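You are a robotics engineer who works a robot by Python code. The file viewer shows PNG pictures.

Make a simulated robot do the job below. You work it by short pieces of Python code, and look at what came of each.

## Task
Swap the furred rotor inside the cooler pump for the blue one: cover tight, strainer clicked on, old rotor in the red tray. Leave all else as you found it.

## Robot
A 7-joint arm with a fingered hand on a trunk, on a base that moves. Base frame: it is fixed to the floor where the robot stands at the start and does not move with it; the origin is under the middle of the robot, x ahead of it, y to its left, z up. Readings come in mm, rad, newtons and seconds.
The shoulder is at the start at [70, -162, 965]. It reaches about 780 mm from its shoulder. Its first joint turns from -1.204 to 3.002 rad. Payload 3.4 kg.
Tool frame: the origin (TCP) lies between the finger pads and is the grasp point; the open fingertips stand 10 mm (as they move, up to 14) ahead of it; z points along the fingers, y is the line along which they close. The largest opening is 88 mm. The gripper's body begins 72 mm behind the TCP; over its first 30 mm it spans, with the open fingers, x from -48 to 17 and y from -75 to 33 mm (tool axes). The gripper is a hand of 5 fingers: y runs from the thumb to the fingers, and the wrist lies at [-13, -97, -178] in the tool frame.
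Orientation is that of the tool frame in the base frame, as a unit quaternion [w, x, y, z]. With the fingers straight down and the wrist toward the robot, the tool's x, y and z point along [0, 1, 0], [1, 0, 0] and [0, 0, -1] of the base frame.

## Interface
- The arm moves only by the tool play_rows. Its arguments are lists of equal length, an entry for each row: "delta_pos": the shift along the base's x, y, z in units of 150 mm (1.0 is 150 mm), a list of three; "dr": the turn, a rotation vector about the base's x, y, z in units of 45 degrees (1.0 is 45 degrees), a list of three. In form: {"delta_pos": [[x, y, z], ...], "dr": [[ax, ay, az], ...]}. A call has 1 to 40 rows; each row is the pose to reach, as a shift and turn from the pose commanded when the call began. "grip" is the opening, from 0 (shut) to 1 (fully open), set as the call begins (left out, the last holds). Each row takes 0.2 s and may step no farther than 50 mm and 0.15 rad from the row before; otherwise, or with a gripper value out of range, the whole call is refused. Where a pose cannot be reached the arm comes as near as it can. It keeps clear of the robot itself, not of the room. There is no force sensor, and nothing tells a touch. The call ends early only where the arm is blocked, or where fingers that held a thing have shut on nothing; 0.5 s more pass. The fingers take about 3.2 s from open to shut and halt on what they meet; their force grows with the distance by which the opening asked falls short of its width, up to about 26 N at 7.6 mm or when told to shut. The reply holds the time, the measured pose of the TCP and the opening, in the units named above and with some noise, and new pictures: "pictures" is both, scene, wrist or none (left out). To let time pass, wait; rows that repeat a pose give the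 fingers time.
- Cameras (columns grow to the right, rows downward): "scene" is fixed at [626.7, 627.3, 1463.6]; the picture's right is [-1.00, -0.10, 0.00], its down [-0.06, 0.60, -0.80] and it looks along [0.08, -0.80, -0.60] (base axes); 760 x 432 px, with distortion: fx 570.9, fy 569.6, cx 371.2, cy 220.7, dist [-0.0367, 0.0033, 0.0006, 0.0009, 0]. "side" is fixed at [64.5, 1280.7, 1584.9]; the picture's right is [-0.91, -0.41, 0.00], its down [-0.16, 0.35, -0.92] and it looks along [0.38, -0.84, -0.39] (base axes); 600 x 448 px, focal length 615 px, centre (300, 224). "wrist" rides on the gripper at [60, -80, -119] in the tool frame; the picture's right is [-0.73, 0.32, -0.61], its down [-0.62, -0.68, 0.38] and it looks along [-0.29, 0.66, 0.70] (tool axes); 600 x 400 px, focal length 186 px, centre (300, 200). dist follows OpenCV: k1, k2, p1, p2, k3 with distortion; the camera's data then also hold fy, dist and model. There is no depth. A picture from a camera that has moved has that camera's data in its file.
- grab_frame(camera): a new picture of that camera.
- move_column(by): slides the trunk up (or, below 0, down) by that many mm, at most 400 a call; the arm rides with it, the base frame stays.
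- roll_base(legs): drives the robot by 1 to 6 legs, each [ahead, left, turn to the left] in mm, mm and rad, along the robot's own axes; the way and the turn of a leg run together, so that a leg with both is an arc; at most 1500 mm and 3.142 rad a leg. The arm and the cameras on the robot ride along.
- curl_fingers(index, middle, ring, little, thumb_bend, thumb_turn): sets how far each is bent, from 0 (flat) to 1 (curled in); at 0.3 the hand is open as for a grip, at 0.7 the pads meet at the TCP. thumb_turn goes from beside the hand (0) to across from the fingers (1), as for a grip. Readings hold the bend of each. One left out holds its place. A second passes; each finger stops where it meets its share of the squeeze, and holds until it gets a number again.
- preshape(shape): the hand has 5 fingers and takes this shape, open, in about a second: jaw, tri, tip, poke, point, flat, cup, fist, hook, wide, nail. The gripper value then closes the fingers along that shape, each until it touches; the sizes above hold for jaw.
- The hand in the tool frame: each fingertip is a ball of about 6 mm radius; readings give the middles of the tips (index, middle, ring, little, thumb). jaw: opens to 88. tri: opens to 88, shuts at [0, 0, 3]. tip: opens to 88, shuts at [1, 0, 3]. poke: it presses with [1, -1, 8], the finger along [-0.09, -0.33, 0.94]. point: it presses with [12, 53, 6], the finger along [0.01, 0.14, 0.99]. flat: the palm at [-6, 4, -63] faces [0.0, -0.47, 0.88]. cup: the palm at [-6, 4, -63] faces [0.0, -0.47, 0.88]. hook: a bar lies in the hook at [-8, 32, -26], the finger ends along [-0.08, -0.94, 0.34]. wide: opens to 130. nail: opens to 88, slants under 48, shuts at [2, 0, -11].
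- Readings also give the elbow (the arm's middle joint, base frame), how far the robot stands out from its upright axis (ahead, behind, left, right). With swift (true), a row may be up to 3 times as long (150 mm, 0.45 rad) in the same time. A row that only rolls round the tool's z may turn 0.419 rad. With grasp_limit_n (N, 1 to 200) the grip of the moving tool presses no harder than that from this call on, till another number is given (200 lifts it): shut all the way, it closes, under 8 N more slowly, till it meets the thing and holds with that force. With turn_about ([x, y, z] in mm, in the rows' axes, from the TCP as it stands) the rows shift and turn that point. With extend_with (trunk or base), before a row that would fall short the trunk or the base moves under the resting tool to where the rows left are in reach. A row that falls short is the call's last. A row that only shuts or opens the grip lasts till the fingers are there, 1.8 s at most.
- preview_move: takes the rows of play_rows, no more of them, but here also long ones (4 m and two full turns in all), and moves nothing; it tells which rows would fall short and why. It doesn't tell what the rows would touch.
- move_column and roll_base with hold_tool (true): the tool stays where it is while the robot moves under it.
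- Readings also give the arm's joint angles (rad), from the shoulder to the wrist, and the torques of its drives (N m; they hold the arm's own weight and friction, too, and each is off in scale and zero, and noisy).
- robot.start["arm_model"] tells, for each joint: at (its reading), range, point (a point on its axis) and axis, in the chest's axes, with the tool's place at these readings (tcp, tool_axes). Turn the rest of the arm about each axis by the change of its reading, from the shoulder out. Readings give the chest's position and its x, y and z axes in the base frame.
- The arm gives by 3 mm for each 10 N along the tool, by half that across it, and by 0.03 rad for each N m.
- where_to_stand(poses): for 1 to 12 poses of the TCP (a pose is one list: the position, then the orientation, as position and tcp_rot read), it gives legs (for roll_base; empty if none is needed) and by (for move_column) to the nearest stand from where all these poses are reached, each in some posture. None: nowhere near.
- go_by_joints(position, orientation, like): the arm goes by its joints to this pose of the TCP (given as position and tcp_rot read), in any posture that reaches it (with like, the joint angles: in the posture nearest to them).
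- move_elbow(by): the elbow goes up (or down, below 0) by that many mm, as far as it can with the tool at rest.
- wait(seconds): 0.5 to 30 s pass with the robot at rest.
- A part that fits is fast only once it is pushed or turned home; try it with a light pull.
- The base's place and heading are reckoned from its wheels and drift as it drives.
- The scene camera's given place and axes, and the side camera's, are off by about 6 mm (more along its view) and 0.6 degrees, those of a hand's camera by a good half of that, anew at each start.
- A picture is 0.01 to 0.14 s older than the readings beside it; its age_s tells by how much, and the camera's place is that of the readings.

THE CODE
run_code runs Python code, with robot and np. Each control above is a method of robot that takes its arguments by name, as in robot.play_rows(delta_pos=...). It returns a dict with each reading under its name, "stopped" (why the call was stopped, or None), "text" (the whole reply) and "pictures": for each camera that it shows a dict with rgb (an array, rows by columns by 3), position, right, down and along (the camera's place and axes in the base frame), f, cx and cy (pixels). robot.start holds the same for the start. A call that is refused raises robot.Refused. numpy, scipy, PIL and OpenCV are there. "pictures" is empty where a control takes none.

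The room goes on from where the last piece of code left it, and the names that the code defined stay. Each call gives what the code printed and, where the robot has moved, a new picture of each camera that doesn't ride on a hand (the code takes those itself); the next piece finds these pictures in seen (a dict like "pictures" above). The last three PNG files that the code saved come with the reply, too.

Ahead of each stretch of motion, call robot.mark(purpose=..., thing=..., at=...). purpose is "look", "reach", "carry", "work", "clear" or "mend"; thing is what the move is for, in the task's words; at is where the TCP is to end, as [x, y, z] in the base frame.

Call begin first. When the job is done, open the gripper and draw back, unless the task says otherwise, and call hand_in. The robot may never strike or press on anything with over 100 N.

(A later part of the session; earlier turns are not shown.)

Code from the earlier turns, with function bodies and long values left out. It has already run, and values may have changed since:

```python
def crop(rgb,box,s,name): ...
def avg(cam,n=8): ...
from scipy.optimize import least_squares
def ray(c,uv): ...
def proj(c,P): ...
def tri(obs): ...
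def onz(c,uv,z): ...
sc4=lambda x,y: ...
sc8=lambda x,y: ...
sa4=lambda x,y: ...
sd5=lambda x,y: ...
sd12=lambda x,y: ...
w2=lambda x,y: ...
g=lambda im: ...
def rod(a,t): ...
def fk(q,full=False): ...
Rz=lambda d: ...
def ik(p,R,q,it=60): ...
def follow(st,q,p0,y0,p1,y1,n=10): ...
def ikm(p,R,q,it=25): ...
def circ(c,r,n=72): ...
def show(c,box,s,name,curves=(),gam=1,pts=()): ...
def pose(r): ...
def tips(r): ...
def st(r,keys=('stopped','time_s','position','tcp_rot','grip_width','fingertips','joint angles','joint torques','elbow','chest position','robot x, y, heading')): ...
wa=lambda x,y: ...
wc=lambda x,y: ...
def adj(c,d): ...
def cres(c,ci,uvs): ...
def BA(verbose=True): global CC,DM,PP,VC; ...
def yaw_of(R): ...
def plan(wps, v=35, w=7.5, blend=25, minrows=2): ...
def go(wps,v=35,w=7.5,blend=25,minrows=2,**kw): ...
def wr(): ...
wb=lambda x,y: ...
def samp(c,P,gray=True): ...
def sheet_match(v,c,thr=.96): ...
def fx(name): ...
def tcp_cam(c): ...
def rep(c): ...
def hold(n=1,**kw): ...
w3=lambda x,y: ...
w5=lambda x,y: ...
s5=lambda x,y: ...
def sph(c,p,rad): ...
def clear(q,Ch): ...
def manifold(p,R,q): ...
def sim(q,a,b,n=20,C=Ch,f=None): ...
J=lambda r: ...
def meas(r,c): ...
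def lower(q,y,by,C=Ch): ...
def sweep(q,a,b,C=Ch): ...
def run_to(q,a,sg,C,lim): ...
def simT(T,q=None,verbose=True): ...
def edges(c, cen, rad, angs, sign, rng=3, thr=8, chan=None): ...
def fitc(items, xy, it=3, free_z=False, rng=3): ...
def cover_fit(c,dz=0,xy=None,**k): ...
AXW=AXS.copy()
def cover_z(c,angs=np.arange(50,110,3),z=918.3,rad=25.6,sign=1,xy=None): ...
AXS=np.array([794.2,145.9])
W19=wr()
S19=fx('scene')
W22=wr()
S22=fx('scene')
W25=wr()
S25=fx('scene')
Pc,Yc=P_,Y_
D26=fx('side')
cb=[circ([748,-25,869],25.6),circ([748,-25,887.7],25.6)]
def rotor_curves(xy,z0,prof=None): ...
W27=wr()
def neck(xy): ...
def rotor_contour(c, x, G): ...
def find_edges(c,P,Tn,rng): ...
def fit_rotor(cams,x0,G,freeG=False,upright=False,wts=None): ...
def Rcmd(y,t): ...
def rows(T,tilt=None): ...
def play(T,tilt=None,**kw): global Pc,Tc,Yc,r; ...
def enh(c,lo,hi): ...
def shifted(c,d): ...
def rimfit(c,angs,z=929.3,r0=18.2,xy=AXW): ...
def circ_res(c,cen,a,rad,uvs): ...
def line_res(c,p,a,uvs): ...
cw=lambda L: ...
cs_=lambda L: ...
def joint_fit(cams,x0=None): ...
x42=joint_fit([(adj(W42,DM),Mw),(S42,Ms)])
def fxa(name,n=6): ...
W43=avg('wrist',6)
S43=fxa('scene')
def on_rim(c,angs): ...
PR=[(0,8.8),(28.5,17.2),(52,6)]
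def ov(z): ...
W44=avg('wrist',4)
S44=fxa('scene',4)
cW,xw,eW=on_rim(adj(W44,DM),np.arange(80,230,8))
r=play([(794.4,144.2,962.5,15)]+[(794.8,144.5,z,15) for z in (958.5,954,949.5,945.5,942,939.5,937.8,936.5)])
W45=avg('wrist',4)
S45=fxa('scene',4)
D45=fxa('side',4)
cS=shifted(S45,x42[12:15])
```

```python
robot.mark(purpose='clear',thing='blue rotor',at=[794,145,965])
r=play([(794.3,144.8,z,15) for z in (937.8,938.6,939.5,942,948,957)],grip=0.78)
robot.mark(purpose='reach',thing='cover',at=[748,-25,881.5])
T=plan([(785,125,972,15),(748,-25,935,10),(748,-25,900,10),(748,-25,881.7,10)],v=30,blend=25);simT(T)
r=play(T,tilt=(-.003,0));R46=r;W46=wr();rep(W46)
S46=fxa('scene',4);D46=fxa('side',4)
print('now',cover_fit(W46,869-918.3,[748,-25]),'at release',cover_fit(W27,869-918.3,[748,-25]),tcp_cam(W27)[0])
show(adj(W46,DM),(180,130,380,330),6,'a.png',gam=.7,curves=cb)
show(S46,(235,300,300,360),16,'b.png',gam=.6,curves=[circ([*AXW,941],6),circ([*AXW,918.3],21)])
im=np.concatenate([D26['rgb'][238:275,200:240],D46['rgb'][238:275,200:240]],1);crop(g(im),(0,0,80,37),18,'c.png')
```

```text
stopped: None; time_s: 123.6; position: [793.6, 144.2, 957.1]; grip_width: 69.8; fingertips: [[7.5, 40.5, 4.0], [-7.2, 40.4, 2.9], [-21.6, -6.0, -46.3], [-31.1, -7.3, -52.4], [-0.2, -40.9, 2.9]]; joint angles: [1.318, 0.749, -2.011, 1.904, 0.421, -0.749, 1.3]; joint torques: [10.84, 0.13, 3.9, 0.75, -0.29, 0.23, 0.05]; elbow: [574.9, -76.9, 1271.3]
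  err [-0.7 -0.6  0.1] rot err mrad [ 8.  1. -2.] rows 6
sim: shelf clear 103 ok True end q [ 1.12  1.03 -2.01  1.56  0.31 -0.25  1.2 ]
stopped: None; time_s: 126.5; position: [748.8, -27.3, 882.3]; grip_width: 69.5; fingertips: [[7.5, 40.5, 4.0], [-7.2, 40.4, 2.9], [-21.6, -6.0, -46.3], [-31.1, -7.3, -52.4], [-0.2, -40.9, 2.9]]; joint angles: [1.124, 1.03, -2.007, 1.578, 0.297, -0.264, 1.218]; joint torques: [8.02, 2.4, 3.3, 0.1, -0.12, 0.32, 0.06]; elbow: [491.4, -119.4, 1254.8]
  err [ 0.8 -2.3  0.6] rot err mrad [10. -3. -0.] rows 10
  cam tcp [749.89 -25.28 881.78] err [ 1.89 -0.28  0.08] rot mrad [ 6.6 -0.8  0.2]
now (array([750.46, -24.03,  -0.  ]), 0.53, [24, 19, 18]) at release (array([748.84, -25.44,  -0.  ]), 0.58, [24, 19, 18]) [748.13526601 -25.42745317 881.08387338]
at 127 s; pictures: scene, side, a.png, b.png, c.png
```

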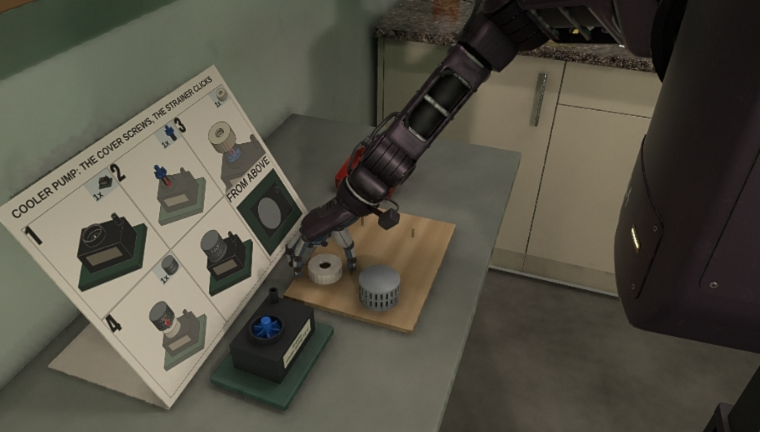

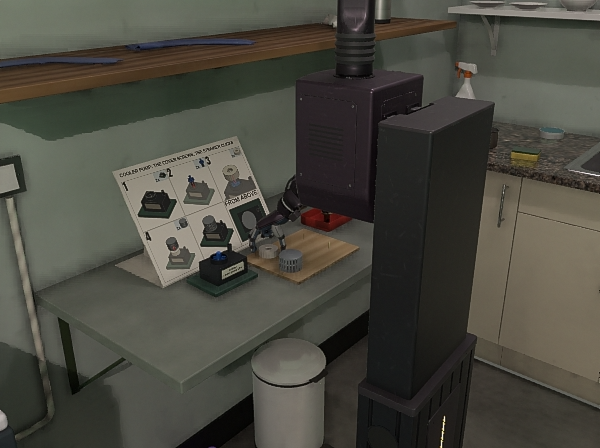

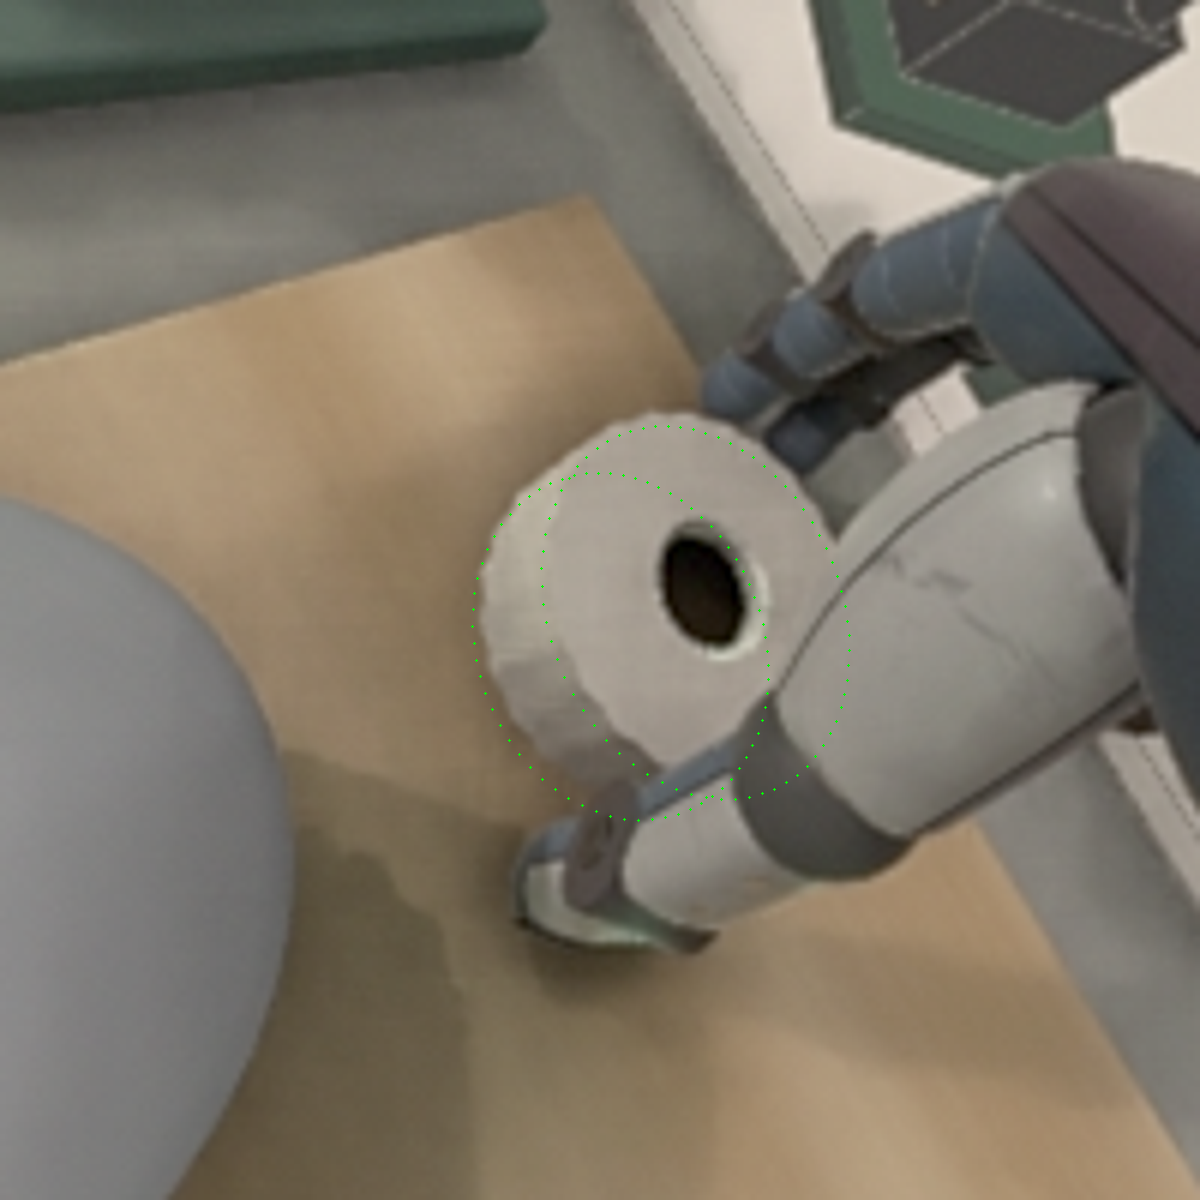

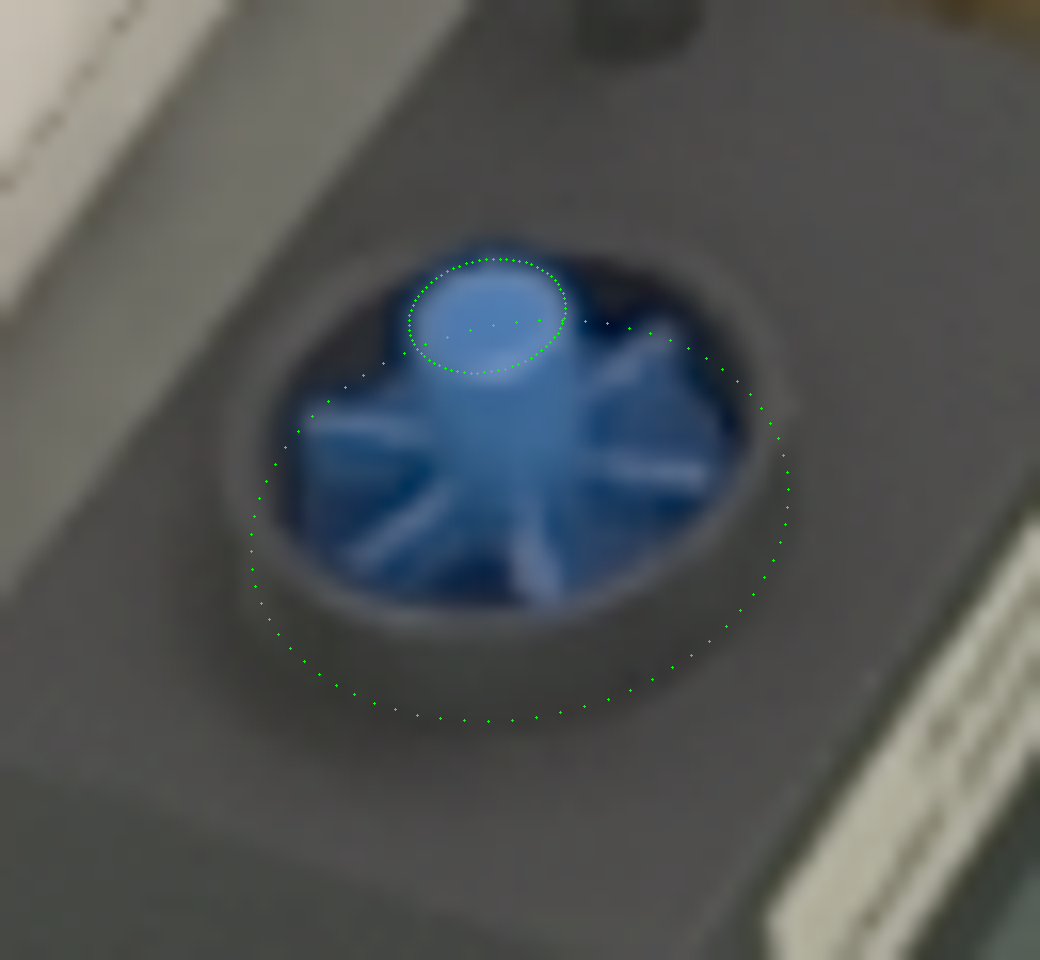

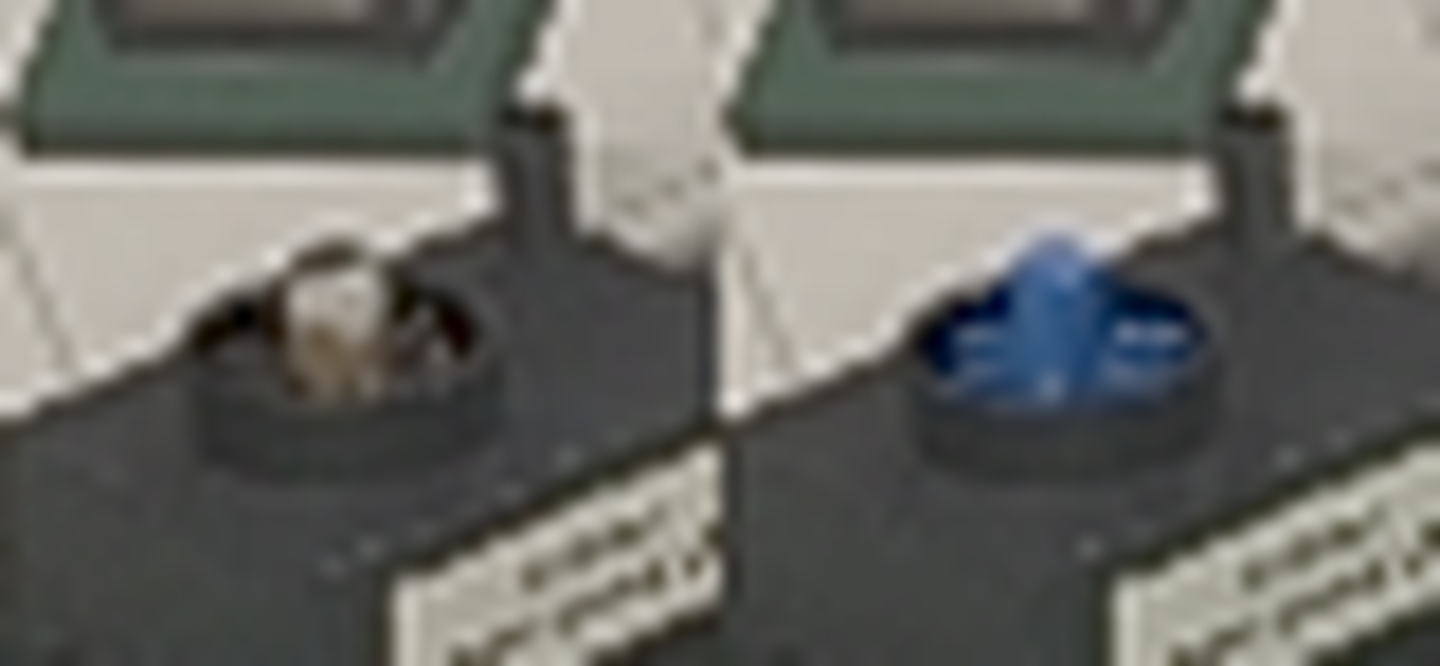

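```python
r=hold(grip=0);W47=wr();rep(W47);R47=r;print(cover_fit(W47,869-918.3,[748,-25]))
show(adj(W47,DM),(180,130,380,330),6,'a.png',gam=.7,curves=cb)
for wps in ([(748,-25,935,14),(765,60,968,55),(*AXS,968,120),(*AXS,946,143)],[(748,-25,940,10),(765,70,968,30),(*AXS,966,70),(*AXS,946,143)]):
    T=plan(wps,v=28,w=8,blend=18);q=J(r);a_=(Pc.copy(),Yc)
    simT(T);print(len(T),robot.preview_move(**rows(T))['text'].split('fingertips')[0])
    print([simT(T[:k+1],verbose=False)[4:].round(1).tolist() for k in range(len(T))])
```

```text
stopped: None; time_s: 128.6; position: [748.7, -27.3, 882.1]; grip_width: 37.6; fingertips: [[8.6, 26.5, 2.6], [-7.3, 25.7, 2.3], [-21.4, -6.6, -50.9], [-29.3, -7.2, -56.5], [-0.2, -31.1, 3.6]]; joint angles: [1.124, 1.03, -2.007, 1.578, 0.297, -0.262, 1.218]; joint torques: [8.99, 2.8, 3.0, 0.44, -0.07, 0.19, 0.06]; elbow: [491.4, -119.4, 1254.8]
  err [ 0.7 -2.3  0.4] rot err mrad [10. -3. -0.] rows 1
  cam tcp [749.66 -25.25 881.55] err [ 1.66 -0.25 -0.15] rot mrad [ 6.7 -0.5  0.3]
(array([750.52, -24.24,   0.  ]), 0.63, [24, 19, 18])
sim: shelf clear 71 ok False end q [ 1.36  0.26 -2.14  0.86  2.39 -1.38 -2.35]
20 every row is in reach

[[0.3, -0.2, 1.2], [0.4, -0.2, 1.1], [0.5, -0.2, 1.1], [0.5, -0.1, 1.0], [1.5, -0.0, 0.0], [1.8, -0.2, -0.6], [2.0, -0.4, -0.8], [2.0, -0.5, -0.9], [2.1, -0.6, -1.1], [2.1, -0.7, -1.2], [2.2, -0.8, -1.4], [2.2, -0.9, -1.5], [2.2, -1.0, -1.6], [2.2, -1.1, -1.7], [2.2, -1.2, -1.8], [2.2, -1.2, -1.9], [2.2, -1.3, -2.0], [2.2, -1.4, -2.1], [2.3, -1.4, -2.3], [2.4, -1.4, -2.4]]
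sim: shelf clear 56 ok True end q [ 1.36  0.26 -2.14  0.86  2.39 -1.38 -2.35]
22 every row is in reach

[[0.3, -0.3, 1.2], [0.4, -0.3, 1.2], [0.5, -0.3, 1.1], [0.5, -0.3, 1.1], [0.5, -0.3, 1.0], [0.6, -0.3, 1.0], [0.6, -0.2, 0.9], [0.6, -0.1, 0.9], [1.8, -0.2, -0.4], [1.9, -0.3, -0.7], [2.0, -0.5, -0.9], [2.1, -0.6, -1.1], [2.1, -0.7, -1.3], [2.2, -0.8, -1.4], [2.2, -0.9, -1.5], [2.2, -1.0, -1.7], [2.2, -1.1, -1.8], [2.2, -1.2, -1.9], [2.2, -1.3, -2.0], [2.2, -1.4, -2.2], [2.3, -1.4, -2.3], [2.4, -1.4, -2.4]]
at 129 s; pictures: scene, side, a.png
```

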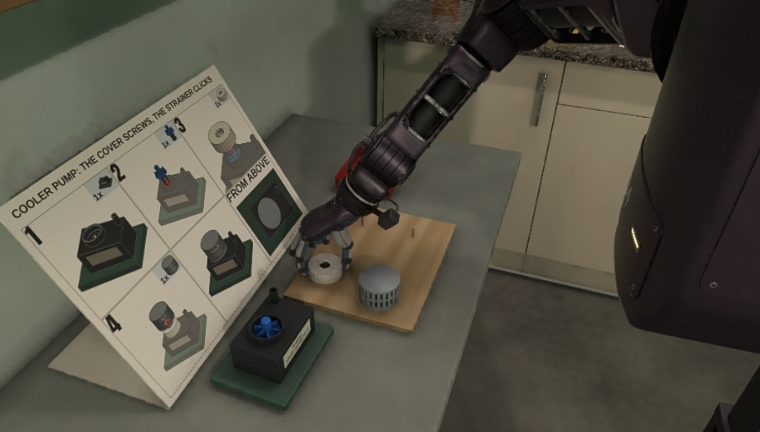

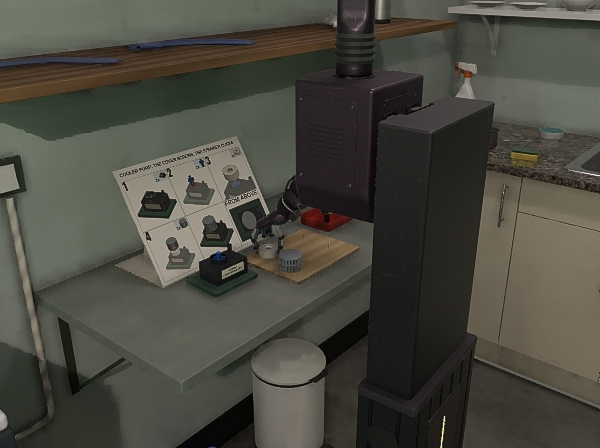

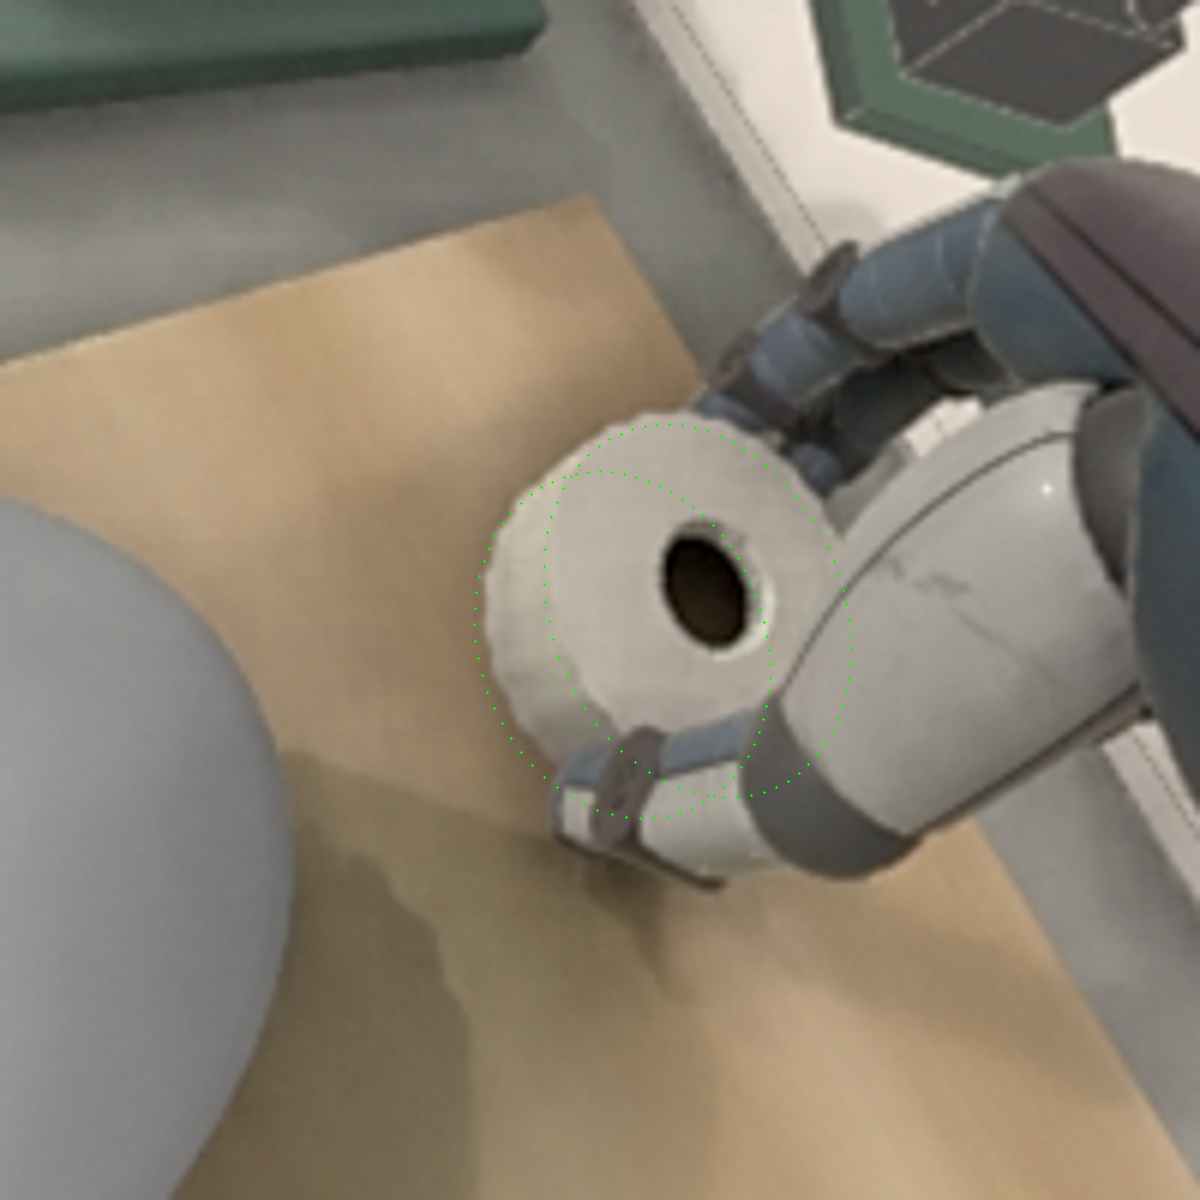

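```python
robot.mark(purpose='carry',thing='cover',at=[794.2,145.6,936])
T=np.r_[plan([(748,-25,935,10),(762,60,968,20),(794.2,145.6,970,40),(794.2,145.6,950,40)],v=28,w=8,blend=16),[(794.2,145.6,946,40),(794.2,145.6,944,40)]];simT(T)
r=play(T);R48=r;W48=avg('wrist',3);rep(W48);S48=fxa('scene',3);D48=fxa('side',3)
def cvz(xy,z): return [circ([*xy,z+18.7],25.7),circ([*xy,z],25.7),circ([*xy,z+18.7],8.3,30)]
show(adj(W48,DM),(180,130,380,330),6,'a.png',gam=.7,curves=cvz(AXW,931.3),pts=[PP[k] for k in ('ltl','lbl','ltr','lbr','outlet')])
show(S48,(225,280,305,360),13,'b.png',gam=.7,curves=cvz(AXW,931.3))
show(D48,(195,230,245,280),20,'c.png',gam=.6,curves=cvz(AXW,931.3))
```

```text
sim: shelf clear 55 ok True end q [ 1.51  0.66 -2.32  1.72  0.63 -0.23  0.92]
stopped: None; time_s: 131.7; position: [794.4, 145.8, 945.5]; grip_width: 36.7; fingertips: [[8.6, 26.5, 2.6], [-7.3, 25.7, 2.3], [-21.3, -4.1, -54.6], [-31.2, -4.3, -59.8], [0.9, -29.8, 3.4]]; joint angles: [1.508, 0.658, -2.313, 1.735, 0.616, -0.253, 0.939]; joint torques: [10.97, -0.76, 3.79, 0.34, -0.14, 0.43, 0.08]; elbow: [600.7, -62.3, 1305.7]
  err [0.2 0.2 1.5] rot err mrad [ 1.  5. -3.] rows 13
  cam tcp [793.9  146.66 944.78] err [-0.3   1.06  0.78] rot mrad [-0.1  4.2 -1.7]
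at 132 s; pictures: scene, side, a.png, b.png, c.png
```

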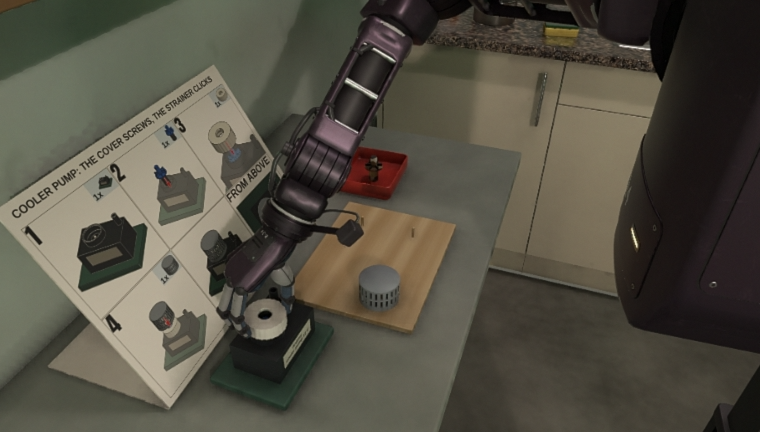

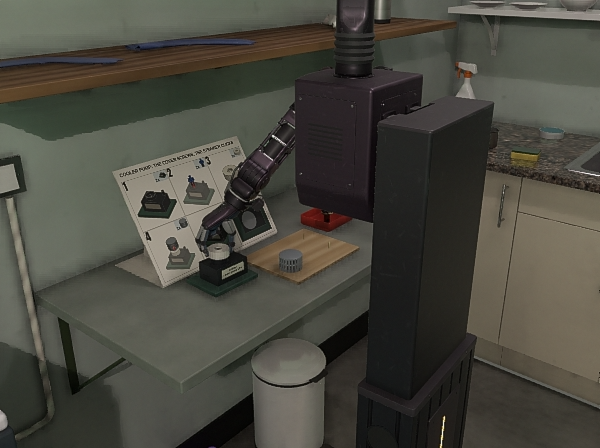

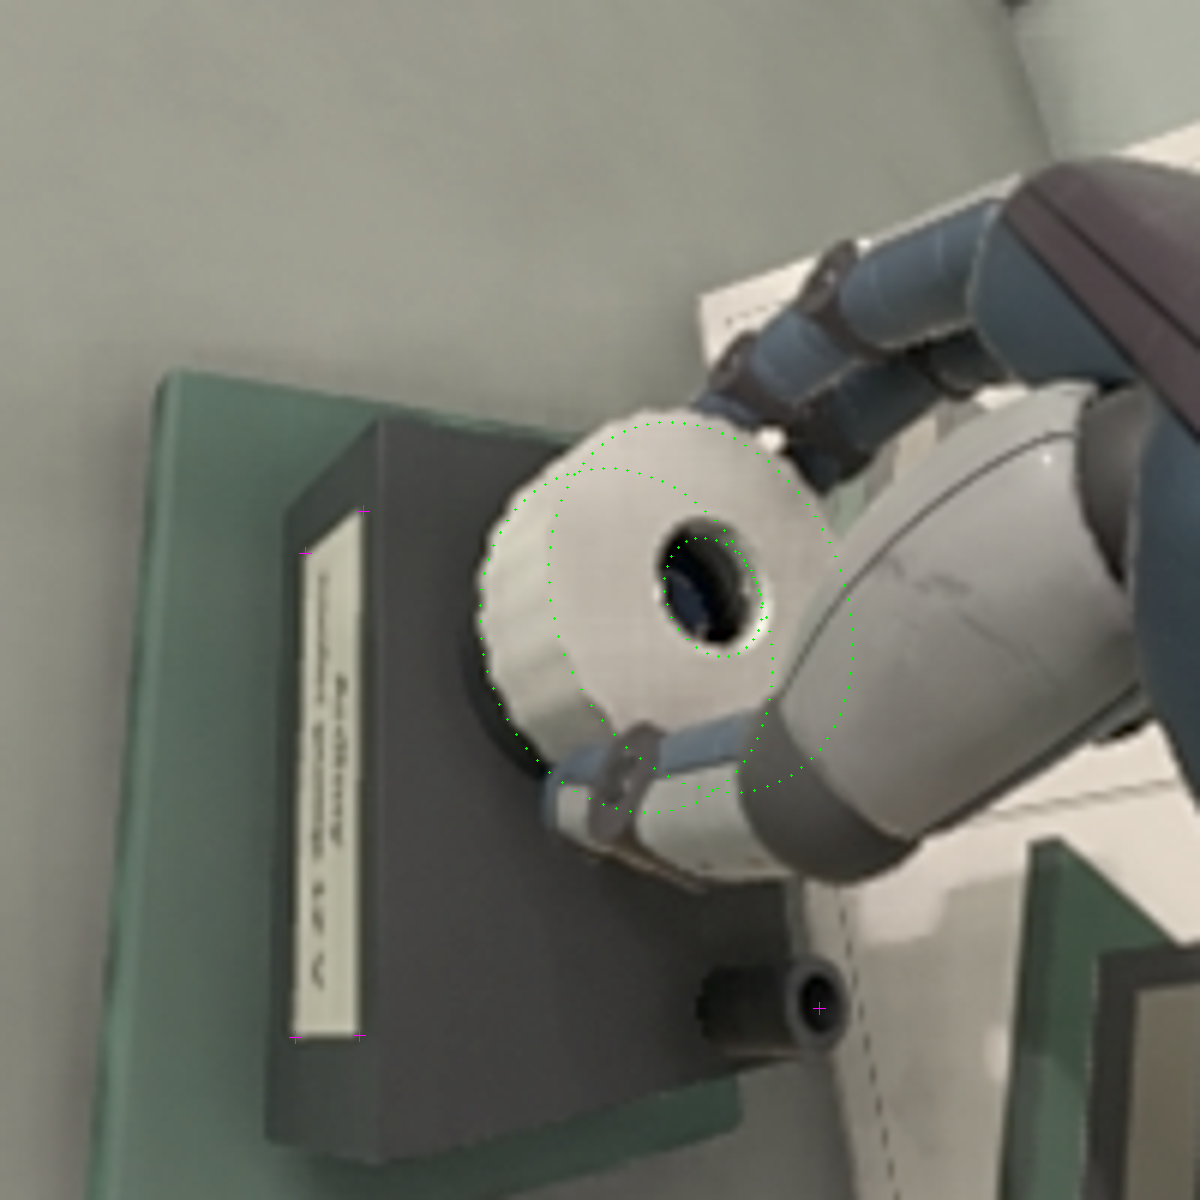

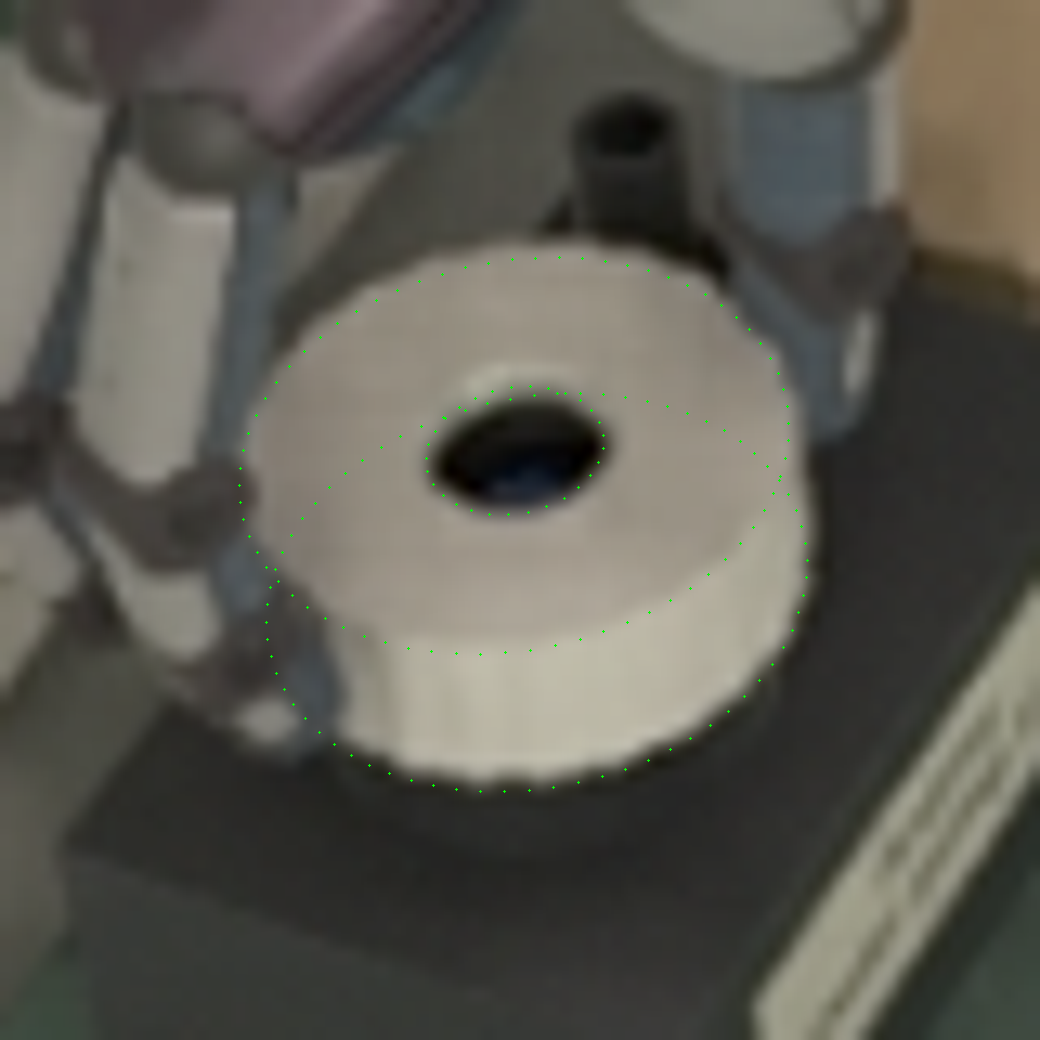

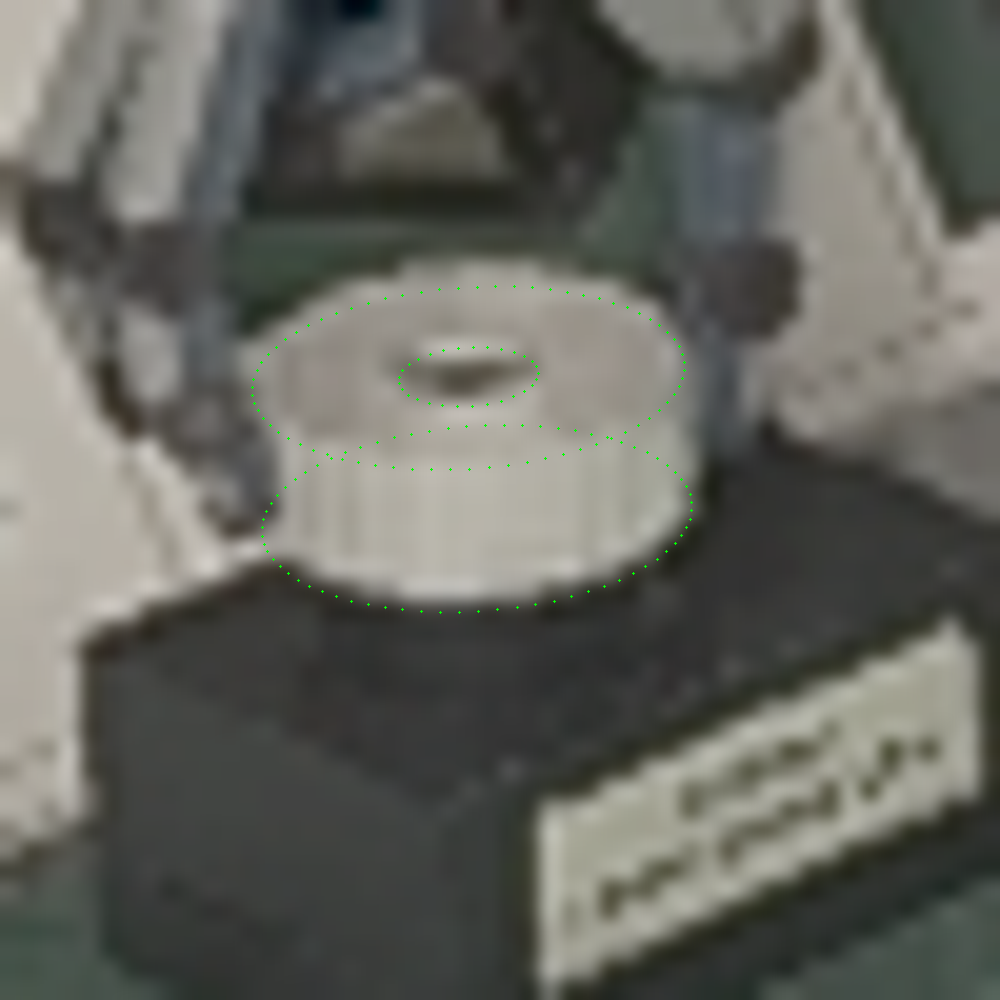

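```python
def reg(c):
    # shift the wrist camera so that label edges and the outlet's hole fit
    c=adj(c,DM);L=[PP[k] for k in('ltl','lbl','lbr','ltr')];P=[];Tn=[]
    for i in range(4):
        a,b=L[i],L[(i+1)%4]
        for s in np.linspace(.15,.85,8):P.append(a+s*(b-a));Tn.append((b-a)/np.linalg.norm(b-a))
    for t in np.linspace(0,6.283,16,endpoint=False):P.append(PP['outlet']+3.2*np.array([np.cos(t),np.sin(t),0]));Tn.append([-np.sin(t),np.cos(t),0])
    P=np.array(P);Tn=np.array(Tn);d=np.zeros(3)
    for k in range(3):
        E,N,Wt=find_edges(enh(c,0,110),P+d,Tn,2.5 if k==0 else 1.5)
        d=least_squares(lambda p:np.r_[((proj(c,P+p)-E)*N).sum(1)*Wt,p*.3],d,loss='soft_l1',f_scale=.4).x
    return shifted(c,d),d
def cover3(W,Sx,dz):
    a,d=reg(W);cam=yaw_of(tcp_cam(W)[1])+143
    return fitc([(a,918+dz,25.5,cam+np.arange(-70,25,4),1),(a,937.3+dz,25.5,cam+np.arange(-110,-85,3),1),(Sx,918+dz,25.5,np.arange(75,190,5),1),(Sx,937.3+dz,25.5,np.arange(255,330,5),1)],AXW,free_z=True),d.round(1)
for n,a in(('19',(W19,S19,3.6)),('22',(W22,S22,4.8)),('25',(W25,S25,8.8)),('48',(W48,S48,15))):print(n,cover3(*a))
```

```text
19 ((array([793.97, 146.66,  -0.62]), 0.3, [24, 9, 23, 13]), array([ 1. , -0. ,  0.3]))
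22 ((array([794.02, 146.33,  -0.92]), 0.23, [24, 9, 23, 15]), array([ 1.1, -0.3,  0.2]))
25 ((array([794.03, 146.52,  -0.92]), 0.24, [24, 9, 23, 15]), array([-0.6, -0.9,  1.2]))
48 ((array([793.12, 147.29,   0.75]), 0.22, [24, 9, 23, 15]), array([-0.2,  0.2, -0. ]))
at 132 s; pictures: none, as the robot has not moved
```

```python
r=play([(795.2,144.9,z,40) for z in (943,941.3,939.5,937.5,935.2,933)]);R49=r;W49=avg('wrist',3);rep(W49);S49=fxa('scene',3);D49=fxa('side',3)
print(cover3(W49,S49,6),cover_z(S49,np.arange(80,140,3),z=924),cover_z(D49,np.arange(70,120,3),924))
show(S49,(225,280,305,360),13,'b.png',gam=.7,curves=cvz(AXW,924.3))
```

```text
stopped: None; time_s: 133.2; position: [796.3, 145.1, 933.9]; grip_width: 37.0; fingertips: [[6.6, 26.6, 3.2], [-7.3, 25.7, 2.3], [-21.3, -4.1, -54.6], [-31.2, -4.3, -59.8], [0.9, -29.8, 3.4]]; joint angles: [1.473, 0.651, -2.299, 1.702, 0.604, -0.244, 0.934]; joint torques: [11.36, 0.36, 2.65, 0.02, -0.07, -0.02, -0.02]; elbow: [601.6, -62.3, 1297.3]
  err [1.1 0.2 0.9] rot err mrad [ 1.  5. -3.] rows 6
  cam tcp [796.53 145.22 935.09] err [1.33 0.32 2.09] rot mrad [-1.3  3.   0.3]
((array([794.16, 146.22,  -0.92]), 0.23, [24, 9, 23, 15]), array([ 1.7, -0.1,  0.1])) (np.float64(923.8), 20) (np.float64(924.52), 17)
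at 133 s; pictures: scene, side, b.png
```

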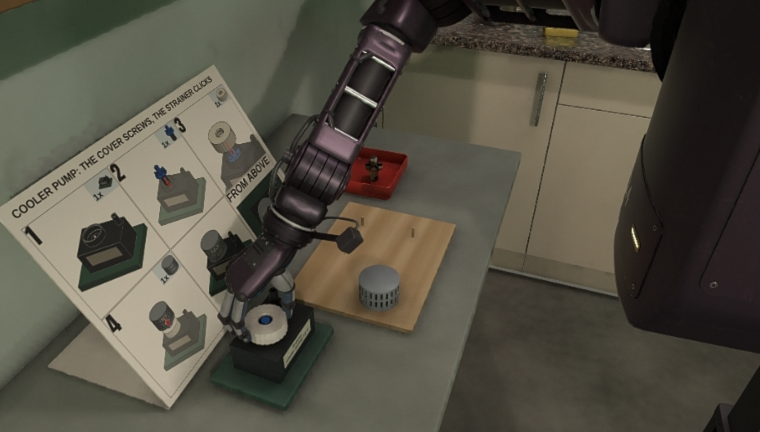

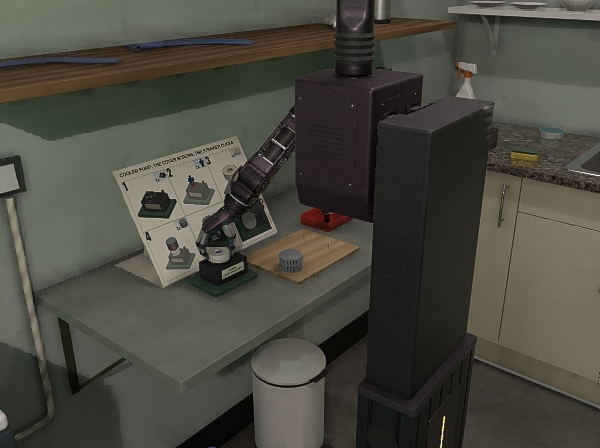

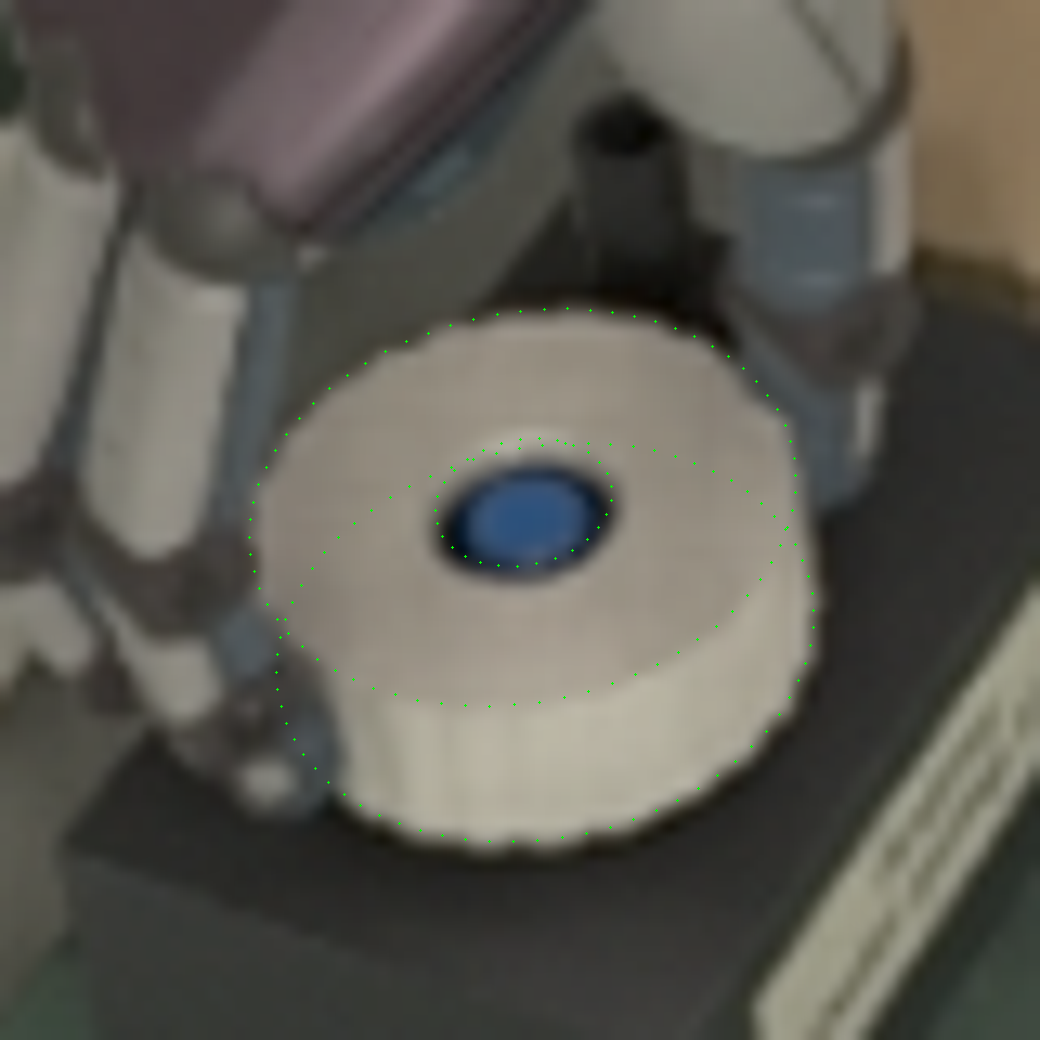

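```python
robot.mark(purpose='work',thing='cover',at=[794.5,145.7,930])
T=plan([(794.4,145.4,931.8,-28)],w=9);T[:,2]=np.minimum(T[:,2],932.3);simT(T)
r=play(T);W50=wr();rep(W50);S50=fxa('scene',3);D50=fxa('side',3)
print(cover_z(S50,z=923),cover_z(D50,np.arange(60,110,3),923))
show(S50,(225,280,305,360),13,'b.png',gam=.7,curves=cvz(AXW,924.3))
```

```text
sim: shelf clear 70 ok True end q [ 1.07  0.6  -1.77  1.84  0.36 -1.36  1.84]
stopped: None; time_s: 135.4; position: [795.1, 143.7, 934.4]; grip_width: 36.9; fingertips: [[6.1, 25.6, 2.8], [-8.1, 26.0, 2.4], [-21.3, -4.1, -54.6], [-31.5, -3.6, -60.1], [-0.1, -31.6, 2.6]]; joint angles: [1.058, 0.59, -1.754, 1.845, 0.349, -1.384, 1.831]; joint torques: [7.92, 0.16, 2.58, 1.02, 0.05, 0.17, 0.11]; elbow: [584.9, -35.8, 1205.2]
  err [ 0.7 -1.7  2.6] rot err mrad [ 2. -4.  2.] rows 10
  cam tcp [794.93 144.47 934.74] err [ 0.53 -0.93  2.94] rot mrad [-0.  -3.3 -2.2]
(np.float64(922.95), 20) (np.float64(923.03), 17)
at 135 s; pictures: scene, side, b.png
```

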